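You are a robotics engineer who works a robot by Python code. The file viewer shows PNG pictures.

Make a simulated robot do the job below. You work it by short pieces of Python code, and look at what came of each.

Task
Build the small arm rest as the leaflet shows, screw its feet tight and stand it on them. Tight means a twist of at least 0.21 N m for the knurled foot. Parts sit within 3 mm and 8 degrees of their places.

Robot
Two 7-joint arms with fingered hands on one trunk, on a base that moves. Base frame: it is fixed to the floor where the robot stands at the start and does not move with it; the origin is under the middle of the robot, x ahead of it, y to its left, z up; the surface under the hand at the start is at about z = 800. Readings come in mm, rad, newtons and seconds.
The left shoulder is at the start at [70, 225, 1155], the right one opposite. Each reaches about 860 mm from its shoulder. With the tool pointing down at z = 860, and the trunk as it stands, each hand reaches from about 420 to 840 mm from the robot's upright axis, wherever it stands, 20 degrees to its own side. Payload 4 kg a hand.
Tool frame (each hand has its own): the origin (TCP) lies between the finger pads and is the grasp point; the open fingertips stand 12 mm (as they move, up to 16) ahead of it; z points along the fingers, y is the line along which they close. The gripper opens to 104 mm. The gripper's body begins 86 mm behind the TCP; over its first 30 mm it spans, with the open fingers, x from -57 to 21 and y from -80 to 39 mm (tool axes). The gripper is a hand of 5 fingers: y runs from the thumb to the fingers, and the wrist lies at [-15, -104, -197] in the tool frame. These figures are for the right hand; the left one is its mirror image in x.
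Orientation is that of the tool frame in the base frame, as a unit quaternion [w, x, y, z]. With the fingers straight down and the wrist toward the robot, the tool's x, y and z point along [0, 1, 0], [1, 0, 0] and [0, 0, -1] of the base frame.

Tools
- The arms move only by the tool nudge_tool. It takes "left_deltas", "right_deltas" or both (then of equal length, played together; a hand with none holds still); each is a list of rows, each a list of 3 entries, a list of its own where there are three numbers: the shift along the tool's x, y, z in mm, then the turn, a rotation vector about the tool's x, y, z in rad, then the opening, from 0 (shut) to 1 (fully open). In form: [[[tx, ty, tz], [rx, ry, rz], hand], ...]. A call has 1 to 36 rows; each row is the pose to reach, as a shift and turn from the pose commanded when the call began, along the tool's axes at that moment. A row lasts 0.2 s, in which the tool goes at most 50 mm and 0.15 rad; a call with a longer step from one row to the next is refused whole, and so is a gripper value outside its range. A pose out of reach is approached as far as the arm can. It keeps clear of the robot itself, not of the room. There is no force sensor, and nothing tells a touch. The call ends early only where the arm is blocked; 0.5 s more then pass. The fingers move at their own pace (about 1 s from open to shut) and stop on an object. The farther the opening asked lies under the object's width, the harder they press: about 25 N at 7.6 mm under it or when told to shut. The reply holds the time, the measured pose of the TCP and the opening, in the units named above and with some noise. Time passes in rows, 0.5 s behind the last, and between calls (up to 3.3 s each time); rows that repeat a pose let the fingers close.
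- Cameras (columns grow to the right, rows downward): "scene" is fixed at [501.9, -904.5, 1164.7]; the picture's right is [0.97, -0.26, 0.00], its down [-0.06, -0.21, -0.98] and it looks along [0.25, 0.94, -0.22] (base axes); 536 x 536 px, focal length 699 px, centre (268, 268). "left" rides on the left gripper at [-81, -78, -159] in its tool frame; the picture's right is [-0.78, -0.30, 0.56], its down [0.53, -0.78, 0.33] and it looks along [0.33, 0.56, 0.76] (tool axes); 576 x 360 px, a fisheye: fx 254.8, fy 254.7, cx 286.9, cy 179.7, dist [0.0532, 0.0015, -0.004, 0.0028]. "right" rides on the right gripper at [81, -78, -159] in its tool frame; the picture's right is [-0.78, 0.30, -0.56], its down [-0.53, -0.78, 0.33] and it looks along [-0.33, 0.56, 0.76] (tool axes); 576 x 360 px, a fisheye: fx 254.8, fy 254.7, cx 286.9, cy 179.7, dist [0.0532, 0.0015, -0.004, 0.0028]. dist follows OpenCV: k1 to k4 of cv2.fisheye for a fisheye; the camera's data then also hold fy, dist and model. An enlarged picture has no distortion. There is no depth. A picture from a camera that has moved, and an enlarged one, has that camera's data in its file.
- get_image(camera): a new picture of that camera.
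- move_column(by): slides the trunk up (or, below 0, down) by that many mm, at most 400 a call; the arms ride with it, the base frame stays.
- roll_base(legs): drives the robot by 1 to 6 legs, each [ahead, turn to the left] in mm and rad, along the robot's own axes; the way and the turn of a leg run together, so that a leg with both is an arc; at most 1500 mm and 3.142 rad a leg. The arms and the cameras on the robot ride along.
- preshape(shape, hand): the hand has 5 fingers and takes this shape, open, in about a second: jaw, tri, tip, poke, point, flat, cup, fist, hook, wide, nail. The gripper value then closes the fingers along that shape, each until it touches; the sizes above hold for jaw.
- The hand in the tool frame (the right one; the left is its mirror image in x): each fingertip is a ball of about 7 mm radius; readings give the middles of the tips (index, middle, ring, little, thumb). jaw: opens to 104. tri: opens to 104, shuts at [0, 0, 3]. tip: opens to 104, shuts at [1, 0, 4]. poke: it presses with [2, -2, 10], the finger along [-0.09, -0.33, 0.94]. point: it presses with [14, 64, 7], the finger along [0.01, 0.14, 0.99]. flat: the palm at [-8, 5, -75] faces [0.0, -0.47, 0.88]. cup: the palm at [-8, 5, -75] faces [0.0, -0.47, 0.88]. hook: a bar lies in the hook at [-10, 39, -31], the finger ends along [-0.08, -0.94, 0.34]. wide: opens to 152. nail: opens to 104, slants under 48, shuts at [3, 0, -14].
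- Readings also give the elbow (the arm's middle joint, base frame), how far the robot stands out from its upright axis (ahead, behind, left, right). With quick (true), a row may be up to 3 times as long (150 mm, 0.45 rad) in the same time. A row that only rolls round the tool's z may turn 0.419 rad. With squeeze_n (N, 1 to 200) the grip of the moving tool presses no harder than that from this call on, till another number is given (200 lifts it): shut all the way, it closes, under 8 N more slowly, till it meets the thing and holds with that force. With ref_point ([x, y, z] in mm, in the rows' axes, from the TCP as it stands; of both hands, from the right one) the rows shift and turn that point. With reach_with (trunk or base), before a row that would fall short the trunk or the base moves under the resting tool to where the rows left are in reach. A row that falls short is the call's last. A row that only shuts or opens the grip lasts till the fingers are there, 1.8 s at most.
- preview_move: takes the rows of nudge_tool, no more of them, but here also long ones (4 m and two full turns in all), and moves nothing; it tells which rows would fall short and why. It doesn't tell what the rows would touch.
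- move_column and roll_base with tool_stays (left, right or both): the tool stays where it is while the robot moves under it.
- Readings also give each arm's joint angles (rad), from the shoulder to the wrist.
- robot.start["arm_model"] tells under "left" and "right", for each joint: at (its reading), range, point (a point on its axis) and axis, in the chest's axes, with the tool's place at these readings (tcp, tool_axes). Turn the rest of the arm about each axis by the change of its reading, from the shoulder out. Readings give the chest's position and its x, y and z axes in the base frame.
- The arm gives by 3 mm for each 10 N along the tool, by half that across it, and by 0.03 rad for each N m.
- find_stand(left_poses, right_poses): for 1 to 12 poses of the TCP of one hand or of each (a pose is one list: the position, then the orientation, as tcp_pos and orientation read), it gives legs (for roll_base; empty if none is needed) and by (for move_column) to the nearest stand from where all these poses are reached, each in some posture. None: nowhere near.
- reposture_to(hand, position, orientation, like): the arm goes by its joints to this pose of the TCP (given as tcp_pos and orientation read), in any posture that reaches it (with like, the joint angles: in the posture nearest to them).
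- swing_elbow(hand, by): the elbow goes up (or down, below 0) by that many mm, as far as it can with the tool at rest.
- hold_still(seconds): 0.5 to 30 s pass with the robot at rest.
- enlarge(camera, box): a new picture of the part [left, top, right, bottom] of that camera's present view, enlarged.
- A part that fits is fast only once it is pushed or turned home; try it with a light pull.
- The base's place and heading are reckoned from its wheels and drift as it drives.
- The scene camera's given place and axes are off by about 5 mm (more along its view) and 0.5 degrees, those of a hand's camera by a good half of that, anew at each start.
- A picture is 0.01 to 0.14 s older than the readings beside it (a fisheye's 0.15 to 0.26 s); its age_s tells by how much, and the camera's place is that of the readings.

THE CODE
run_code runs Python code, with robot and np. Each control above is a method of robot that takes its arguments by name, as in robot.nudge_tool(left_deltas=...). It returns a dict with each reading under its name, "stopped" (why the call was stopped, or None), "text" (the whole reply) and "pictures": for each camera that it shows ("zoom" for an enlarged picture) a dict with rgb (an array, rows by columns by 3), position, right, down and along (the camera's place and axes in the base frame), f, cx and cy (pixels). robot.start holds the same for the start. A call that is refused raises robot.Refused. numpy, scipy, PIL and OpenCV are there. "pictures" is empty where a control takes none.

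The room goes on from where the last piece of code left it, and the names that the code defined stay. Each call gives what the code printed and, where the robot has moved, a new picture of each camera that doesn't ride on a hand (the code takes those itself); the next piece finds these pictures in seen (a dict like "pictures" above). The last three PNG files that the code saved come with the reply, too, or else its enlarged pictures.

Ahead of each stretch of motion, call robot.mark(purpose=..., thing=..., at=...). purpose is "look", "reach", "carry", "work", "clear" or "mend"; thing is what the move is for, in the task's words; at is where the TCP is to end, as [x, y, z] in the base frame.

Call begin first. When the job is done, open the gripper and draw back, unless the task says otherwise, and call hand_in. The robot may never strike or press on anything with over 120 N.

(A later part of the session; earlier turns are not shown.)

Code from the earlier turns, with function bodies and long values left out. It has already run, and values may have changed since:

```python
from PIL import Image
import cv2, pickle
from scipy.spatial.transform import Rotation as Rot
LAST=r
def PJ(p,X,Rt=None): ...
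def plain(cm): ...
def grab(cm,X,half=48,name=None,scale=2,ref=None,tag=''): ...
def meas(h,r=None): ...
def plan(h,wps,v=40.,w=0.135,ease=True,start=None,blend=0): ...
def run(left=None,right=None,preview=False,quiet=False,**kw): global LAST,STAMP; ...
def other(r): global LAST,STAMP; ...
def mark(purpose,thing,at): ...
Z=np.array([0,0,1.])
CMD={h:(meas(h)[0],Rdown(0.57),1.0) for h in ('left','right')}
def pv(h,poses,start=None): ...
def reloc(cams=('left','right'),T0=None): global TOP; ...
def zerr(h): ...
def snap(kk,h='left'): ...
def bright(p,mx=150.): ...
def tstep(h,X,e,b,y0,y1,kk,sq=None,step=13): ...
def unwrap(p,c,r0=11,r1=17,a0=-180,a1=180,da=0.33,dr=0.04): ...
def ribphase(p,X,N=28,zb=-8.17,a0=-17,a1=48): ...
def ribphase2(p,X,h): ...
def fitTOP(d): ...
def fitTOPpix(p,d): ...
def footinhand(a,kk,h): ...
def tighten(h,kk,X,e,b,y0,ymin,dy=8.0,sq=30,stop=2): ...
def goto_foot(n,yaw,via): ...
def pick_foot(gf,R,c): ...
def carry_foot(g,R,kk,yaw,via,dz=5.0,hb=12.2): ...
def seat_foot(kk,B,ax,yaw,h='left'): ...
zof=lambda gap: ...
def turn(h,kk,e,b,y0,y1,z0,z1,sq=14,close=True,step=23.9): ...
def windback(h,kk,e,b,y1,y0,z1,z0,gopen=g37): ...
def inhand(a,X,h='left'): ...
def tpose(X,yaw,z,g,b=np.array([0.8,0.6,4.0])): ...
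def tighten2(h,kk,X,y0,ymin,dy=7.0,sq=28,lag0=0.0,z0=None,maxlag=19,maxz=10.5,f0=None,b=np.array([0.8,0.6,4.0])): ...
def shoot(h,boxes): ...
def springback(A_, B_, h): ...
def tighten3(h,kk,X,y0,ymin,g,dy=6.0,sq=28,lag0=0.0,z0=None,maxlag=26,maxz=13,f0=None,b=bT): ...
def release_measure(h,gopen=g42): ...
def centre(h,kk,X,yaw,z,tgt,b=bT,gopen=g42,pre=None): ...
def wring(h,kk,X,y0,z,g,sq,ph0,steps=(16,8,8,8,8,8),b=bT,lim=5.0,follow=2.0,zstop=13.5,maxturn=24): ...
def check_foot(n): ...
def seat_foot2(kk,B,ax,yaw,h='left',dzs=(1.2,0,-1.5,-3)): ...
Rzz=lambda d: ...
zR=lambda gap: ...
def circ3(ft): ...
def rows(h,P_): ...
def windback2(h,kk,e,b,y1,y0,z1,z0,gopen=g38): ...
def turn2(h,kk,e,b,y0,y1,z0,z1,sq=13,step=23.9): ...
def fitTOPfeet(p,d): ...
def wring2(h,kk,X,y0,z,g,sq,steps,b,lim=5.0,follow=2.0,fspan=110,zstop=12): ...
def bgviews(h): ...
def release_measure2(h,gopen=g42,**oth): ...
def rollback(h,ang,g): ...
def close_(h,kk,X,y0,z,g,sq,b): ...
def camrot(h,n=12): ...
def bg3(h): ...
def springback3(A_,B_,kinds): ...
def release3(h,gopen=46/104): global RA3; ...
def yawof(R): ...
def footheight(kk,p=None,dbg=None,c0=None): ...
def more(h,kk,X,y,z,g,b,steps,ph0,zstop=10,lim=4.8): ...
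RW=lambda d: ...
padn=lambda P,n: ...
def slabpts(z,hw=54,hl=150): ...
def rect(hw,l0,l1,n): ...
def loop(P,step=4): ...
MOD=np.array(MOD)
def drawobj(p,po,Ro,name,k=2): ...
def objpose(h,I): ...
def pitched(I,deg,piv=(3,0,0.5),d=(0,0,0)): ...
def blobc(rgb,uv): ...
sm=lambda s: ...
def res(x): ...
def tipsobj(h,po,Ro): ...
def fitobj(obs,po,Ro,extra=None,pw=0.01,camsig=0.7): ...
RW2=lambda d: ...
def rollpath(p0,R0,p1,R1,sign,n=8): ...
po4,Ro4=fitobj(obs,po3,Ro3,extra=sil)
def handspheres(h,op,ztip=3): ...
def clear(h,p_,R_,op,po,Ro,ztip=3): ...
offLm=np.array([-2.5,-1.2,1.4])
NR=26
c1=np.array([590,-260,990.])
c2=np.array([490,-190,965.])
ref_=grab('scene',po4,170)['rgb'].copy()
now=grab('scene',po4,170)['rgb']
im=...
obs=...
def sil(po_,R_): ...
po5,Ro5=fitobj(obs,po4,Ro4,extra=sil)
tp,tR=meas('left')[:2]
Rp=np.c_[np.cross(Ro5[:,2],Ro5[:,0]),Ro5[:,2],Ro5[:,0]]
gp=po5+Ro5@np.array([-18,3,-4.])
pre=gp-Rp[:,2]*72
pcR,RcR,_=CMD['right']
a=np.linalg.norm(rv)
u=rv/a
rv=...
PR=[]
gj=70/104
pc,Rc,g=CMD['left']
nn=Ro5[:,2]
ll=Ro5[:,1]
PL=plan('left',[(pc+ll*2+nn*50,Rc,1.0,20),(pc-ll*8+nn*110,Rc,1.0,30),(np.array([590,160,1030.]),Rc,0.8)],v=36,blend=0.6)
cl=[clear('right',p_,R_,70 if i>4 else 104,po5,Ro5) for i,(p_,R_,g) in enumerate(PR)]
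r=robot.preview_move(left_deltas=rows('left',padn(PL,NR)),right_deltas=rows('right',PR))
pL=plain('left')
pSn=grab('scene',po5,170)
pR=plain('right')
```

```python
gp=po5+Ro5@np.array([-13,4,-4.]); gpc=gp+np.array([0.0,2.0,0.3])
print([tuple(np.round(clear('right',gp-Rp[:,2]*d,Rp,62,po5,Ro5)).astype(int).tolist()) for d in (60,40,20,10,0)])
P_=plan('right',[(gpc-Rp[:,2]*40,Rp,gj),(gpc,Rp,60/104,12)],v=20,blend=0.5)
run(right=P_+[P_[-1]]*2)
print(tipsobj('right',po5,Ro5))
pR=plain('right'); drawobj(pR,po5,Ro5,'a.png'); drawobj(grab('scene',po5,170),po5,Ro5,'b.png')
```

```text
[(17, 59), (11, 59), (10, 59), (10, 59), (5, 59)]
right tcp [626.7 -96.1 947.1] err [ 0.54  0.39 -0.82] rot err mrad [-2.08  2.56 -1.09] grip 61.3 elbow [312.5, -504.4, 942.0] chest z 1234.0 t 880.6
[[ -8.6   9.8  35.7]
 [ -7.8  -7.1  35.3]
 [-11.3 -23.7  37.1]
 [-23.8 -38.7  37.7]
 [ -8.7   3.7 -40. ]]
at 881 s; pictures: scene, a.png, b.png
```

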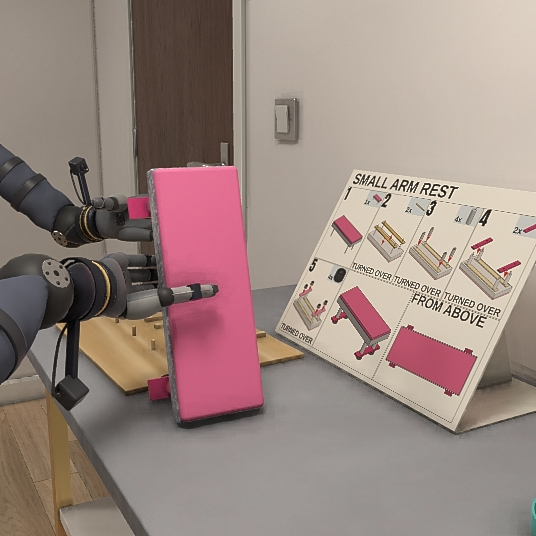

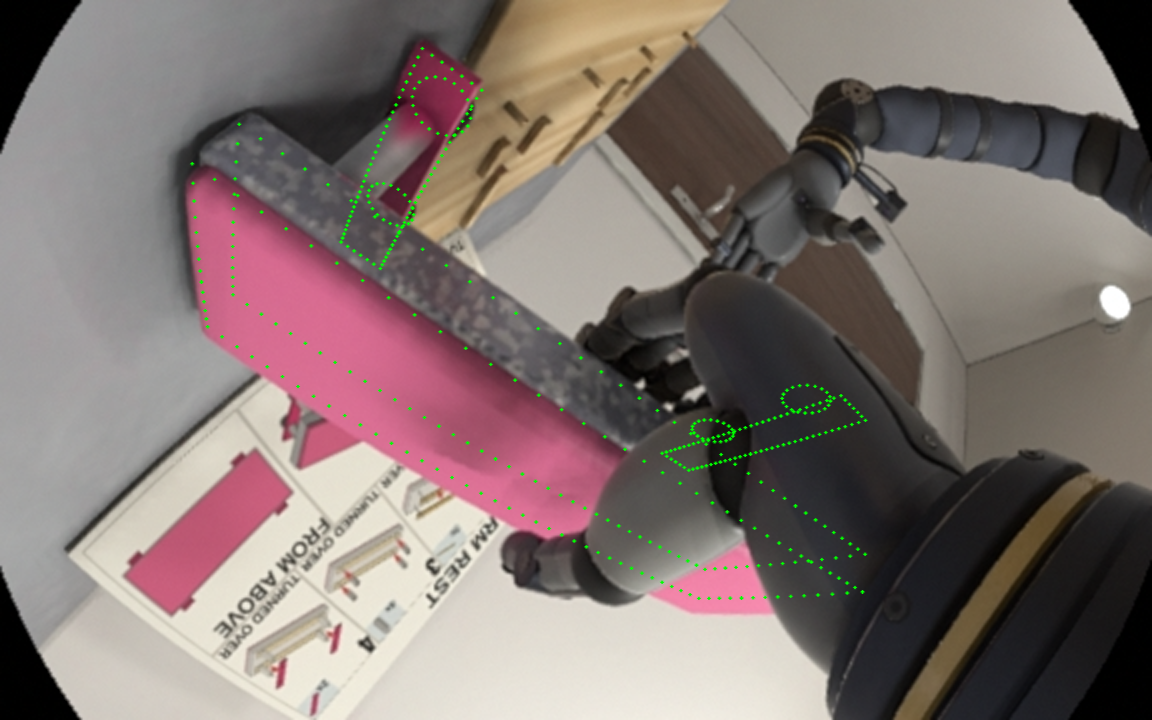

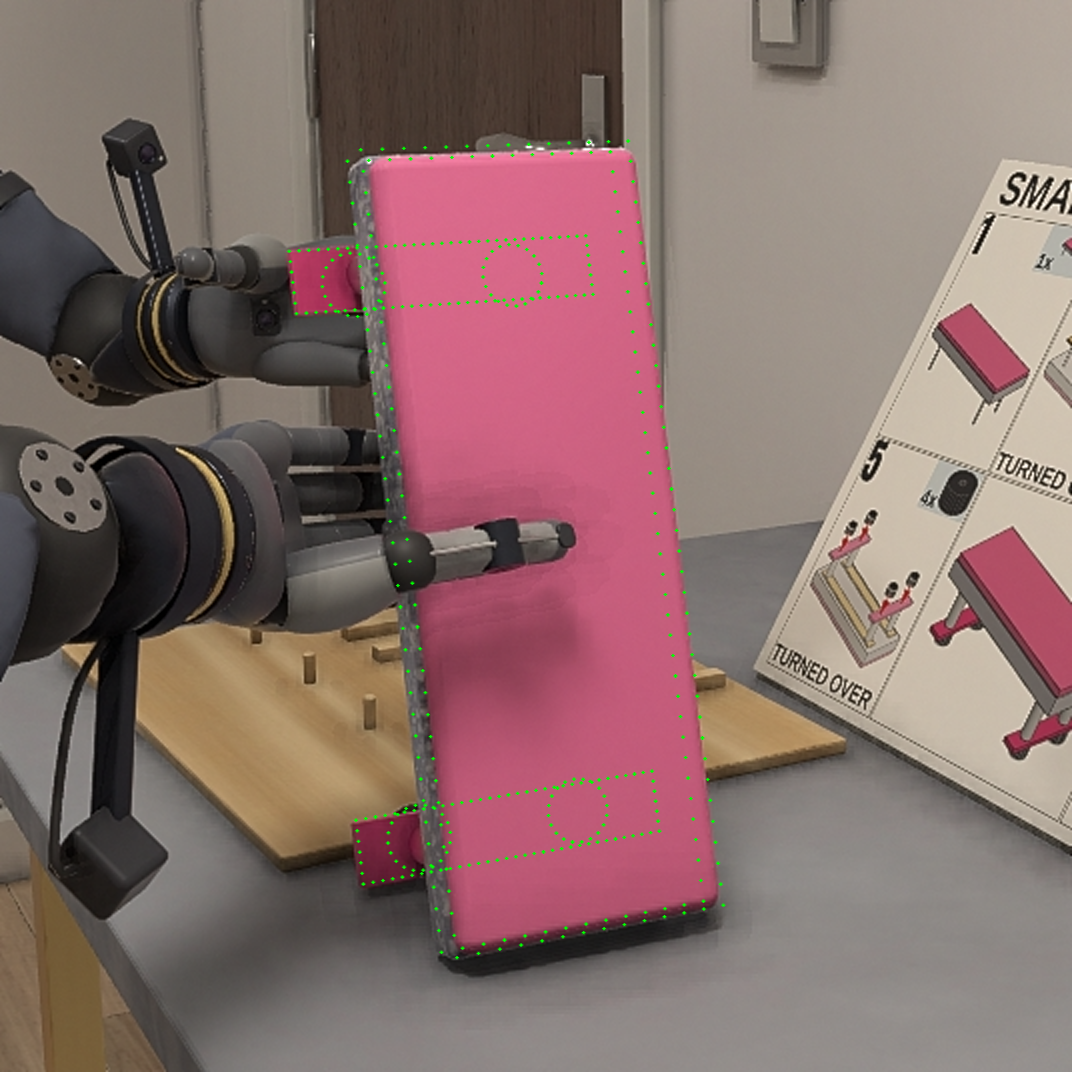

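```python
g2=gpc-Rp[:,1]*1.0; gK=12/104
run(right=[(g2,Rp,44/104),(g2,Rp,gK),(g2,Rp,gK),(g2,Rp,gK),(g2,Rp,gK)],squeeze_n=35)
print(tipsobj('right',po5,Ro5),LAST['right_fingertips'])
pR=plain('right'); refR=pR['rgb'].copy(); drawobj(pR,po5,Ro5,'a.png'); drawobj(grab('scene',po5,170),po5,Ro5,'b.png')
Image.fromarray(grab('left',po5-Ro5[:,0]*30,70)['rgb']).save('c.png'); print(LAST['time_s'])
```

```text
right tcp [627.4 -99.4 949. ] err [ 1.05 -1.97  0.79] rot err mrad [-5.88  0.57 -2.48] grip 26.7 elbow [312.0, -508.1, 940.8] chest z 1234.2 t 882.9
[[ -8.4   8.6  14.2]
 [ -8.3  -7.6  14.7]
 [-12.3 -23.9  15.3]
 [-23.4 -38.9  17.5]
 [ -9.3   4.3 -26.4]] [[5.5, 19.7, 3.5], [-10.7, 20.1, 3.6], [-27.0, 20.6, -0.4], [-42.0, 22.7, -11.6], [1.4, -20.9, 2.7]]
882.9
at 883 s; pictures: scene, a.png, b.png, c.png
```

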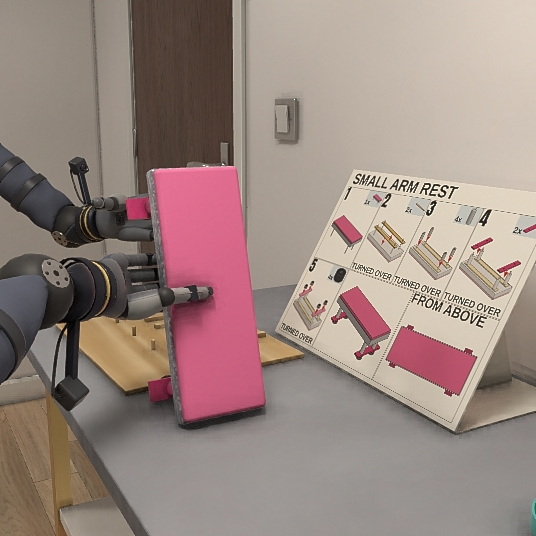

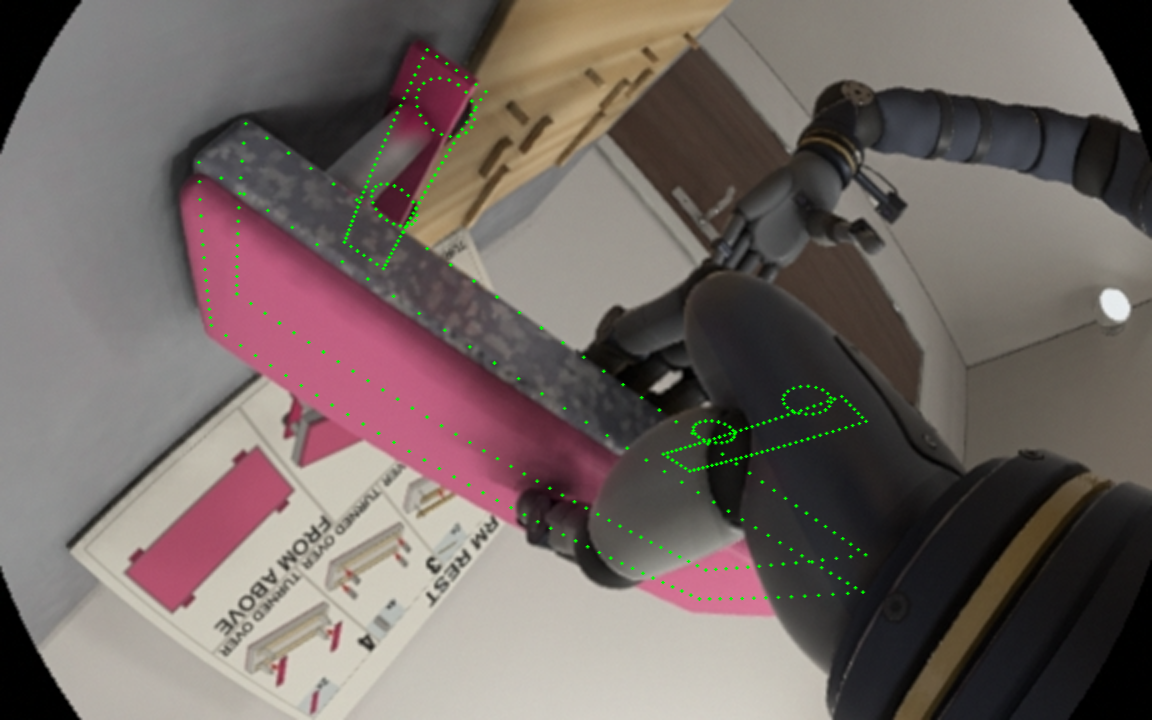

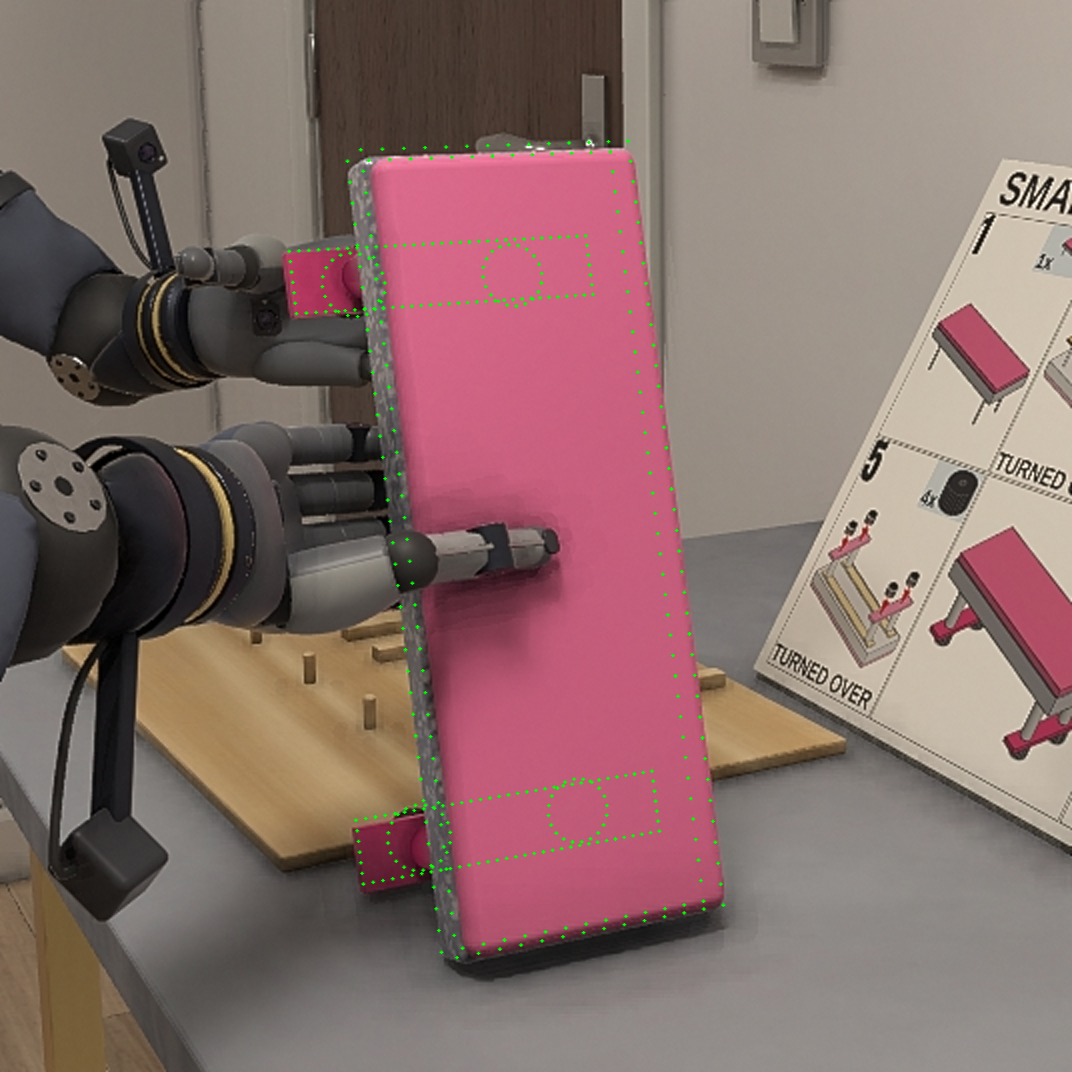

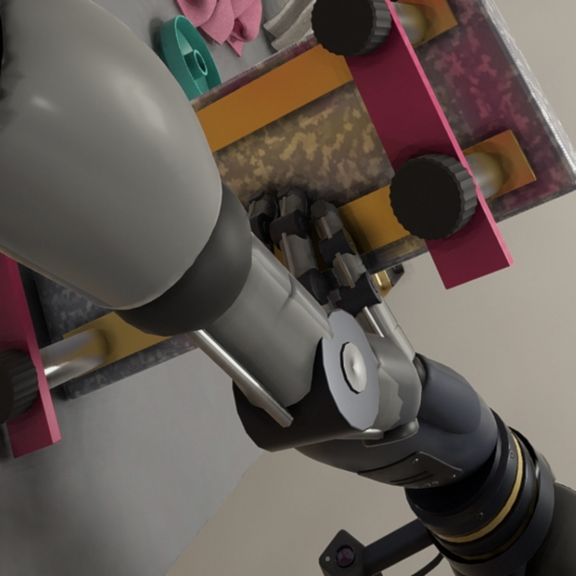

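```python
import inspect
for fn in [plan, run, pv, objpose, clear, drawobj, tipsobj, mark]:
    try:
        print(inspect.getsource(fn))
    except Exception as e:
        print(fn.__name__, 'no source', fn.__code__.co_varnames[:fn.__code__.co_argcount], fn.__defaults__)
print(CMD['right'])
print(po5, Ro5)
print(type(MOD), (MOD.keys() if hasattr(MOD,'keys') else np.array(MOD, dtype=object).shape))
print(LAST['text'] if 'text' in LAST else LAST.keys())
from PIL import Image
pS=robot.get_image(camera='scene')['pictures']['scene']
pR=robot.get_image(camera='right')['pictures']['right']
pL=robot.get_image(camera='left')['pictures']['left']
Image.fromarray(pS['rgb']).resize((1072,1072),Image.LANCZOS).save('s.png')
Image.fromarray(pR['rgb']).resize((1152,720),Image.LANCZOS).save('r.png')
Image.fromarray(pL['rgb']).resize((1152,720),Image.LANCZOS).save('l.png')
```

```text
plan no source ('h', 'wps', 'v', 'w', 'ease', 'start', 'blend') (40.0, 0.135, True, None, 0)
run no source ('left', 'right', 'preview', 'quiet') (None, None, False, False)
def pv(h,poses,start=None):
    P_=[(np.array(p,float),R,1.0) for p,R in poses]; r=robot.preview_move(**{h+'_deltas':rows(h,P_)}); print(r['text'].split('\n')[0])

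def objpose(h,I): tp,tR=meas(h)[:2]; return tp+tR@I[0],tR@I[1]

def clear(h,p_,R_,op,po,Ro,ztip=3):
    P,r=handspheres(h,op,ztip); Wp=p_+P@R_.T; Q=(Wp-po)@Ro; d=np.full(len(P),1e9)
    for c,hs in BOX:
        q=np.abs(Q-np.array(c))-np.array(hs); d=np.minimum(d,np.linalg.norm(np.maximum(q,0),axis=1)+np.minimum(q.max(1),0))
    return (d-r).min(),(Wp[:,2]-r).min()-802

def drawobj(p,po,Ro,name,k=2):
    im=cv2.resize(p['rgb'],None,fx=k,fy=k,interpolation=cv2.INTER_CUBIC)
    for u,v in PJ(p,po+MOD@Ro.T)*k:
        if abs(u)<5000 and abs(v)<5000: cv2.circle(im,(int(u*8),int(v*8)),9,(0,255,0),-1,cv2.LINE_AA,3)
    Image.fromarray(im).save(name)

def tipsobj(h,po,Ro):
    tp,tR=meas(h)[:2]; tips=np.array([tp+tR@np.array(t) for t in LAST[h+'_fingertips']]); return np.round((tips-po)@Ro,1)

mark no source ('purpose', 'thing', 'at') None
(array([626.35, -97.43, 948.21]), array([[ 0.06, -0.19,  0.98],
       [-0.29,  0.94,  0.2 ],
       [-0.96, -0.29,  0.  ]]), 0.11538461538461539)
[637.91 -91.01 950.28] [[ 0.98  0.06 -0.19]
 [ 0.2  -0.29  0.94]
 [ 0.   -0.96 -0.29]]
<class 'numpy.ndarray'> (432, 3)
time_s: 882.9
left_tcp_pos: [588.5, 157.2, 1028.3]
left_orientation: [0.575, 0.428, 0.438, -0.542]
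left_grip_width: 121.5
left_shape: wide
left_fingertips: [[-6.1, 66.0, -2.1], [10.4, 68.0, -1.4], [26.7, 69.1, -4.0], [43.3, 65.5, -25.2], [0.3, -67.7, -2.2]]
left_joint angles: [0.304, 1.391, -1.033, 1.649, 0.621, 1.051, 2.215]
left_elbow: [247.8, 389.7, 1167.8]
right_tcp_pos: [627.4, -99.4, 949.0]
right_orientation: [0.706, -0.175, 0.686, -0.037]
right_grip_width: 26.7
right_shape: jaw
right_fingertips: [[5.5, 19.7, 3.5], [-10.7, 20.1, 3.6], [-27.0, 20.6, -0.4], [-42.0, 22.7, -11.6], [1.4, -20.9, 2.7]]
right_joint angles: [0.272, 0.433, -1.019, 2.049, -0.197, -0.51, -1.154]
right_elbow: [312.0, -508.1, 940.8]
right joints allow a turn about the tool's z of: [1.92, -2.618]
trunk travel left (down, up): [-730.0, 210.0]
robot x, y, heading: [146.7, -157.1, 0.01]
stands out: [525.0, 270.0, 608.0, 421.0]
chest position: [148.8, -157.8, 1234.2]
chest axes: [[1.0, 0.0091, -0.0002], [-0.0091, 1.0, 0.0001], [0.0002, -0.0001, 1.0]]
at 883 s; pictures: s.png, r.png, l.png
```

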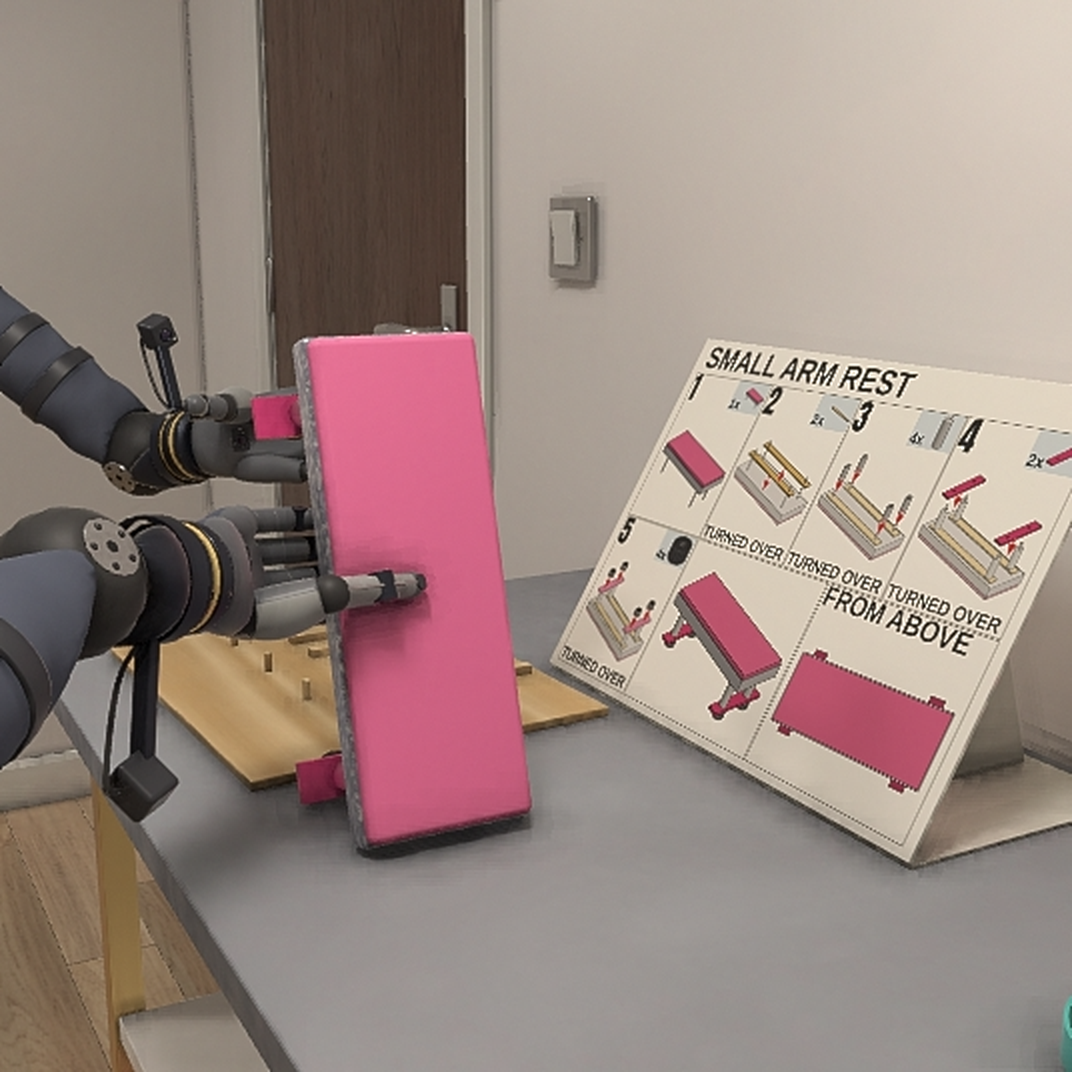

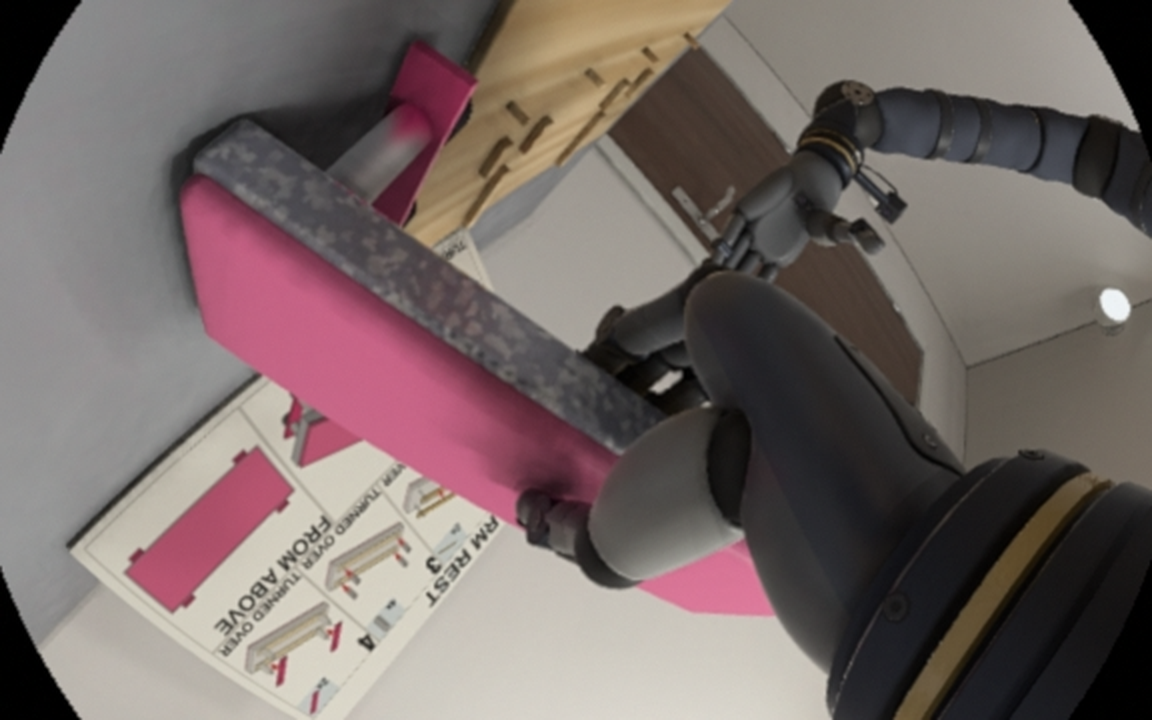

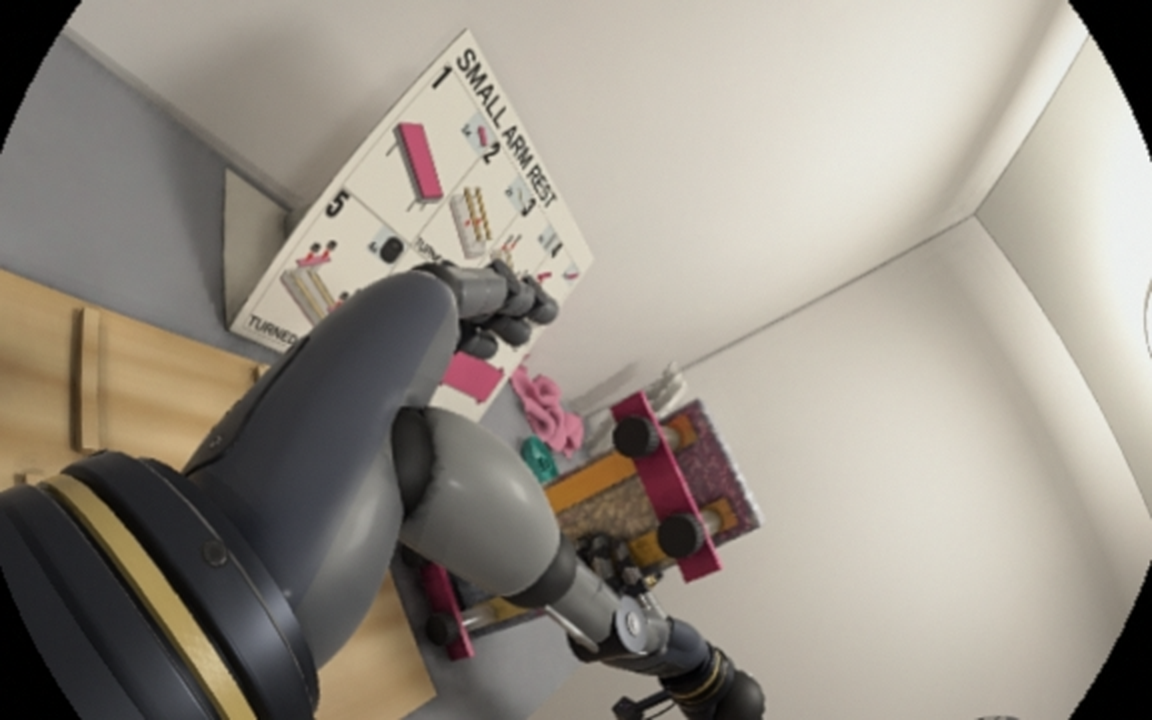

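```python
from scipy.spatial.transform import Rotation as Rr
tp,tR=meas('right')[:2]
w5=Ro5[:,0]
# object after the small shift on gripping
Ro6=Rr.from_rotvec(w5*np.radians(-1.0)).as_matrix()@Ro5
po6=po5-2.0*Ro5[:,2]
drawobj(pS,po6,Ro6,'s.png'); drawobj(pR,po6,Ro6,'r.png'); drawobj(pL,po6,Ro6,'l.png')
print('lowest',(po6+MOD@Ro6.T)[:,2].min())
print('n tilt',np.degrees(np.arcsin(-Ro6[2,2])))
print(tipsobj('right',po6,Ro6))
print(tR.T@Ro6)
```

```text
Traceback (most recent call last):
  File "code292", line 8, in <module>
    drawobj(pS,po6,Ro6,'s.png'); drawobj(pR,po6,Ro6,'r.png'); drawobj(pL,po6,Ro6,'l.png')
    ~~~~~~~^^^^^^^^^^^^^^^^^^^^
  File "code271", line 15, in drawobj
    for u,v in PJ(p,po+MOD@Ro.T)*k:
               ~~^^^^^^^^^^^^^^^
KeyError: 'cam'
at 883 s; pictures: none, as the robot has not moved
```

```python
pS['cam']='scene'; pR['cam']='right'; pL['cam']='left'
drawobj(pS,po6,Ro6,'s.png'); drawobj(pR,po6,Ro6,'r.png'); drawobj(pL,po6,Ro6,'l.png')
print('lowest',(po6+MOD@Ro6.T)[:,2].min())
print('n tilt',np.degrees(np.arcsin(-Ro6[2,2])))
print(tipsobj('right',po6,Ro6))
print(tR.T@Ro6)
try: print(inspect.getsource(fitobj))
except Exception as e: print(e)
```

```text
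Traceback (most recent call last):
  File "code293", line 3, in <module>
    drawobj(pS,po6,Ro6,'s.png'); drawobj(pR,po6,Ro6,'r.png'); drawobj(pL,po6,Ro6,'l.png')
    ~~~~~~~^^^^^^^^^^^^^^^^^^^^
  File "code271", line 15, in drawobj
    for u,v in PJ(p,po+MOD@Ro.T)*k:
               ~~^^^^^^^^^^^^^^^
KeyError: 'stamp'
at 883 s; pictures: none, as the robot has not moved
```

```python
pS=plain('scene'); pR=plain('right'); pL=plain('left')
drawobj(pS,po6,Ro6,'s.png'); drawobj(pR,po6,Ro6,'r.png'); drawobj(pL,po6,Ro6,'l.png')
print('lowest',(po6+MOD@Ro6.T)[:,2].min())
print('n tilt',np.degrees(np.arcsin(-Ro6[2,2])))
print(tipsobj('right',po6,Ro6))
print(tR.T@Ro6)
print(refR.shape)
```

```text
lowest 802.3707794055596
n tilt 17.987123853891273
[[ -8.4   8.4  16.3]
 [ -8.3  -7.9  16.5]
 [-12.3 -24.2  16.8]
 [-23.4 -39.2  18.8]
 [ -9.3   4.7 -24.3]]
[[-0.    1.    0.01]
 [ 0.   -0.01  1.  ]
 [ 1.    0.   -0.  ]]
(360, 576, 3)
at 883 s; pictures: s.png, r.png, l.png
```

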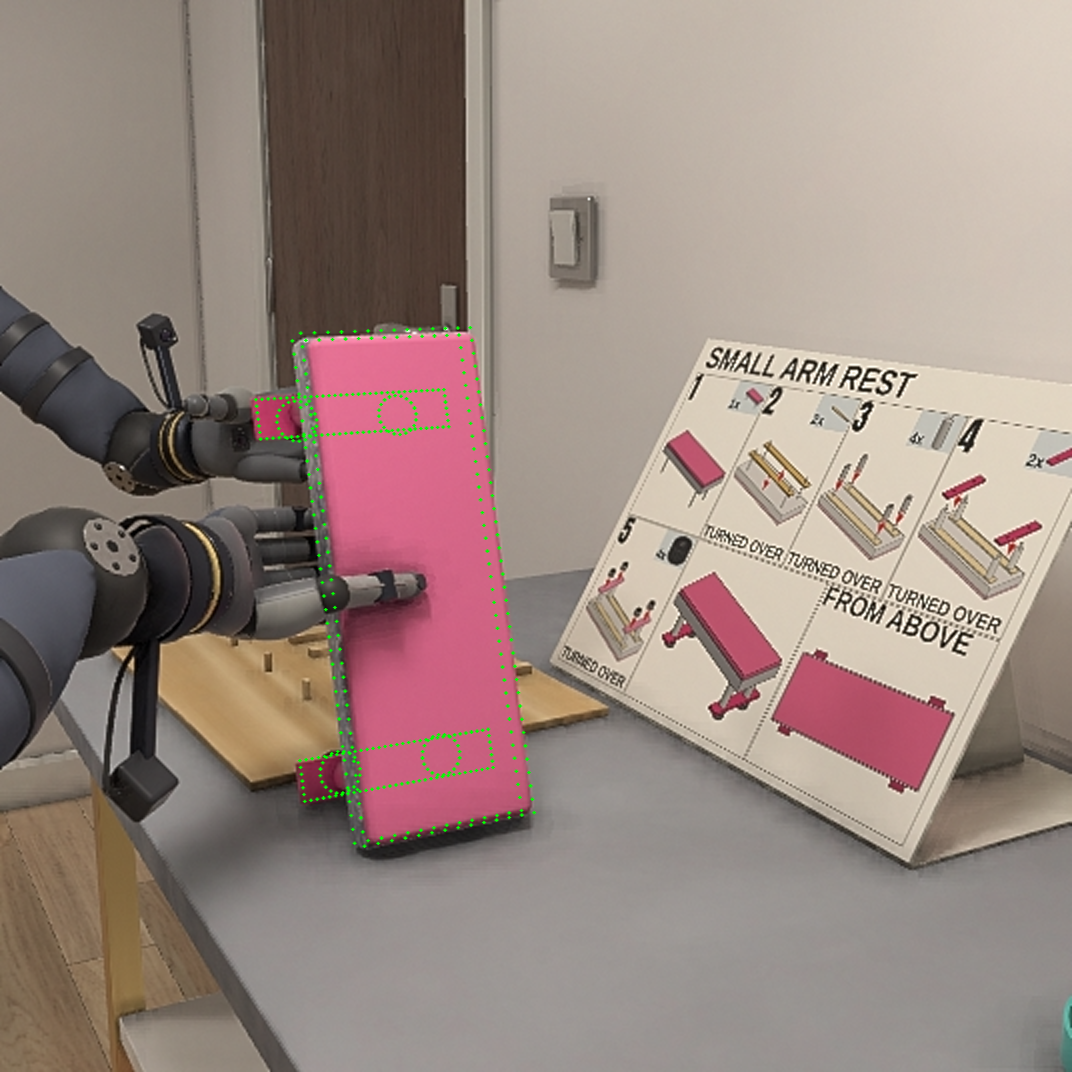

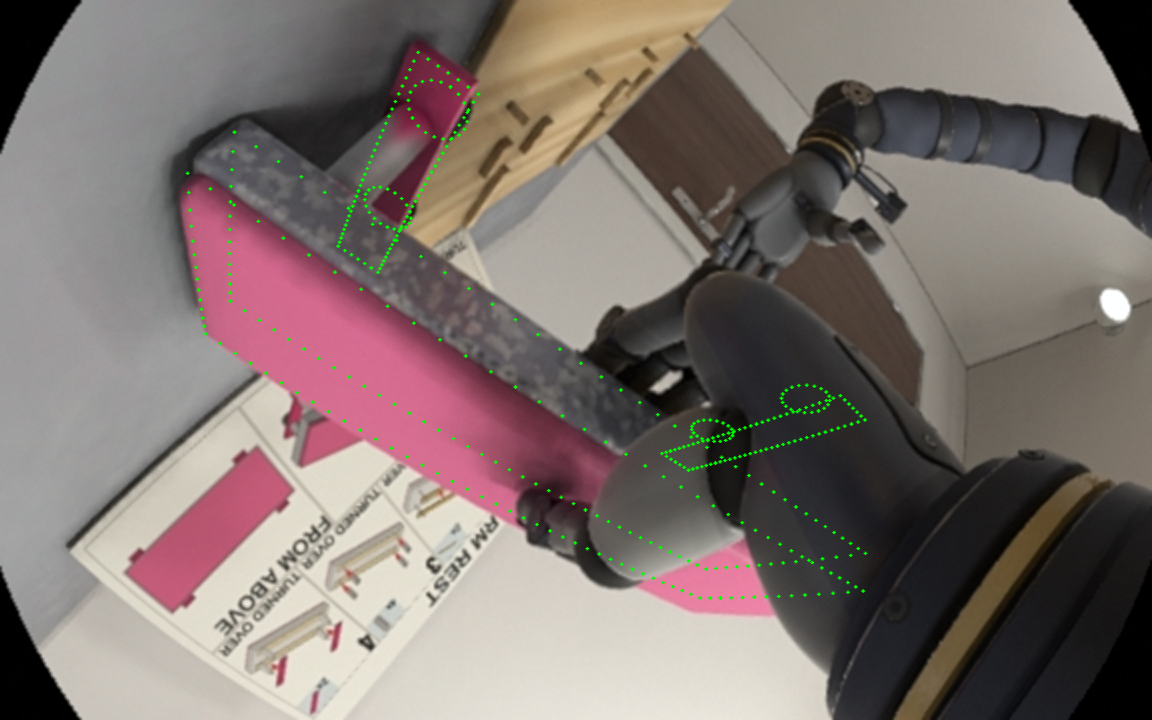

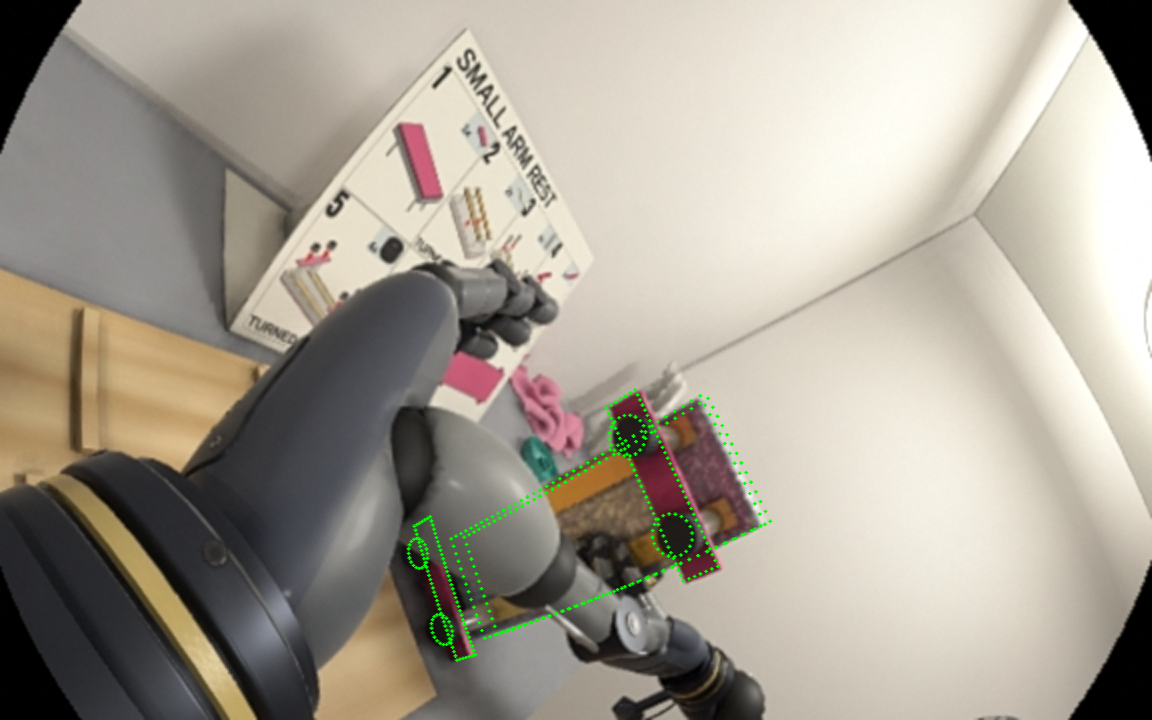

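```python
I6=(tR.T@(po6-tp), tR.T@Ro6)
wh=np.array([Ro6[0,0],Ro6[1,0],0.]); wh/=np.linalg.norm(wh)
nF=np.array([0,0,-1.]); RoF=np.c_[wh,np.cross(nF,wh),nF]
poF=np.array([665.,-215.,888.6])
rv=Rot.from_matrix(RoF@Ro6.T).as_rotvec(); print(np.degrees(np.linalg.norm(rv)), rv/np.linalg.norm(rv))
def toolfor(po,Ro,I=I6):
    R_=Ro@I[1].T; return po-R_@I[0],R_
# offset between command and measurement, faded out along the way
dP=CMD['right'][0]-tp; dR=Rot.from_matrix(CMD['right'][1]@tR.T).as_rotvec(); print('cmd-meas',dP,np.degrees(dR))
LIFT=np.array([0,-6,24.])
WP=[]
for s in np.linspace(0,1,9):
    Ro_=Rot.from_rotvec(rv*s).as_matrix()@Ro6
    xy=(po6+LIFT)[:2]*(1-s)+poF[:2]*s
    low=(MOD@Ro_.T)[:,2].min()
    z=802+ (24*(1-s)+22*s) +8*np.sin(np.pi*s) - low
    po_=np.r_[xy,z]; p_,R_=toolfor(po_,Ro_); WP.append((p_,R_))
    W=po_+MOD@Ro_.T
    print(round(s,2),np.round(po_),'low',round(W[:,2].min()-802,1),'ymax',round(W[:,1].max()),'z at y>-30',(round(W[W[:,1]>-30][:,2].min()-802) if (W[:,1]>-30).any() else None),'tcp',np.round(p_),'hand',np.round(clear('right',p_,R_,27,po_,Ro_),1))
pF,RF=toolfor(poF,RoF)
pv('right',WP+[(pF,RF),(pF-RF[:,2]*80,RF),(pF-RF[:,2]*130+Z*60,RF)])
print(pF,RF)
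for op in (50,60,70,80,104):
    print(op,[np.round(clear('right',pF-RF[:,2]*d,RF,op,poF,RoF),1).tolist() for d in (0,15,30,45,60)])
```

```text
72.01287709023822 [-0.98 -0.2  -0.  ]
cmd-meas [-1.05  1.97 -0.79] [ 0.34 -0.03  0.14]
0.0 [638. -99. 974.] low 24.0 ymax 28 z at y>-30 242 tcp [ 627. -105.  973.] hand [-6.9 84.4]
0.12 [ 642. -113.  982.] low 26.8 ymax 27 z at y>-30 231 tcp [ 631. -120.  981.] hand [ -6.9 109.8]
0.25 [ 645. -128.  986.] low 29.2 ymax 22 z at y>-30 215 tcp [ 634. -135.  985.] hand [ -6.9 131.9]
0.38 [ 648. -142.  984.] low 30.6 ymax 14 z at y>-30 193 tcp [ 637. -149.  985.] hand [ -6.9 142. ]
0.5 [ 652. -157.  978.] low 31.0 ymax 2 z at y>-30 166 tcp [ 641. -164.  979.] hand [ -6.9 133.7]
0.62 [ 655. -171.  967.] low 30.1 ymax -14 z at y>-30 138 tcp [ 644. -178.  969.] hand [ -6.9 121.3]
0.75 [ 658. -186.  952.] low 28.2 ymax -33 z at y>-30 None tcp [ 647. -192.  954.] hand [ -6.9 105.4]
0.88 [ 662. -200.  933.] low 25.3 ymax -43 z at y>-30 None tcp [ 651. -206.  936.] hand [-6.9 86.4]
1.0 [ 665. -215.  911.] low 22.0 ymax -57 z at y>-30 None tcp [ 654. -220.  914.] hand [-6.9 65.1]
every row is in reach
[ 653.89 -220.39  892.04] [[ 0.2  -0.    0.98]
 [-0.98  0.01  0.2 ]
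 [-0.01 -1.    0.  ]]
50 [[1.4, 37.4], [4.6, 37.3], [4.8, 37.3], [6.1, 37.3], [12.3, 37.3]]
60 [[3.7, 34.9], [9.6, 34.8], [9.8, 34.8], [10.9, 34.8], [16.4, 34.8]]
70 [[6.0, 31.9], [14.5, 31.9], [14.8, 31.9], [15.7, 31.9], [20.8, 31.8]]
80 [[8.4, 26.9], [16.3, 26.9], [19.8, 26.9], [20.6, 26.9], [25.2, 26.8]]
104 [[14.1, 14.9], [20.9, 14.9], [31.3, 14.9], [32.4, 14.9], [36.2, 14.8]]
at 883 s; pictures: scene
```

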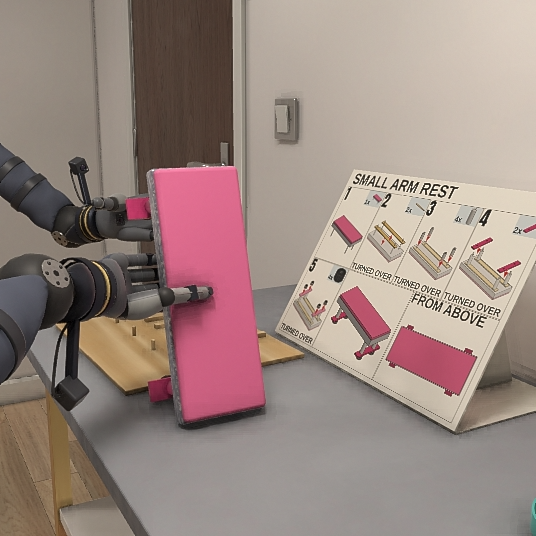

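```python
refR=plain('right')['rgb']
mark('carry','arm rest',pF)
P=plan('right',[(WP[0][0],WP[0][1],gK)],v=8)
P=P+[P[-1]]*2
print(len(P))
r=run(right=P,quiet=True,squeeze_n=35)
print(r['stopped'], r['right_tcp_pos'], r['right_grip_width'], CMD['right'][0])
tp,tR=meas('right')[:2]; print('meas-cmd',tp-CMD['right'][0],np.degrees(Rot.from_matrix(tR@CMD['right'][1].T).as_rotvec()))
pS=plain('scene'); pR=plain('right')
po_,Ro_=objpose('right',I6)
drawobj(pS,po_,Ro_,'s.png'); drawobj(pR,po_,Ro_,'r.png')
g0=cv2.cvtColor(refR,cv2.COLOR_RGB2GRAY); g1=cv2.cvtColor(pR['rgb'],cv2.COLOR_RGB2GRAY)
Image.fromarray(np.dstack([g0,g1,g1])).resize((1152,720),Image.LANCZOS).save('d.png')
print(LAST['right_fingertips'])
```

```text
7
None [629.4, -106.2, 972.9] 26.0 [ 627.4  -105.4   972.63]
meas-cmd [ 2.   -0.8   0.27] [-0.2   0.25  0.13]
[[6.0, 21.2, 3.0], [-11.4, 20.8, 3.3], [-27.0, 20.6, -0.4], [-42.6, 22.4, -11.6], [1.9, -20.5, 2.4]]
at 885 s; pictures: scene, s.png, r.png, d.png
```

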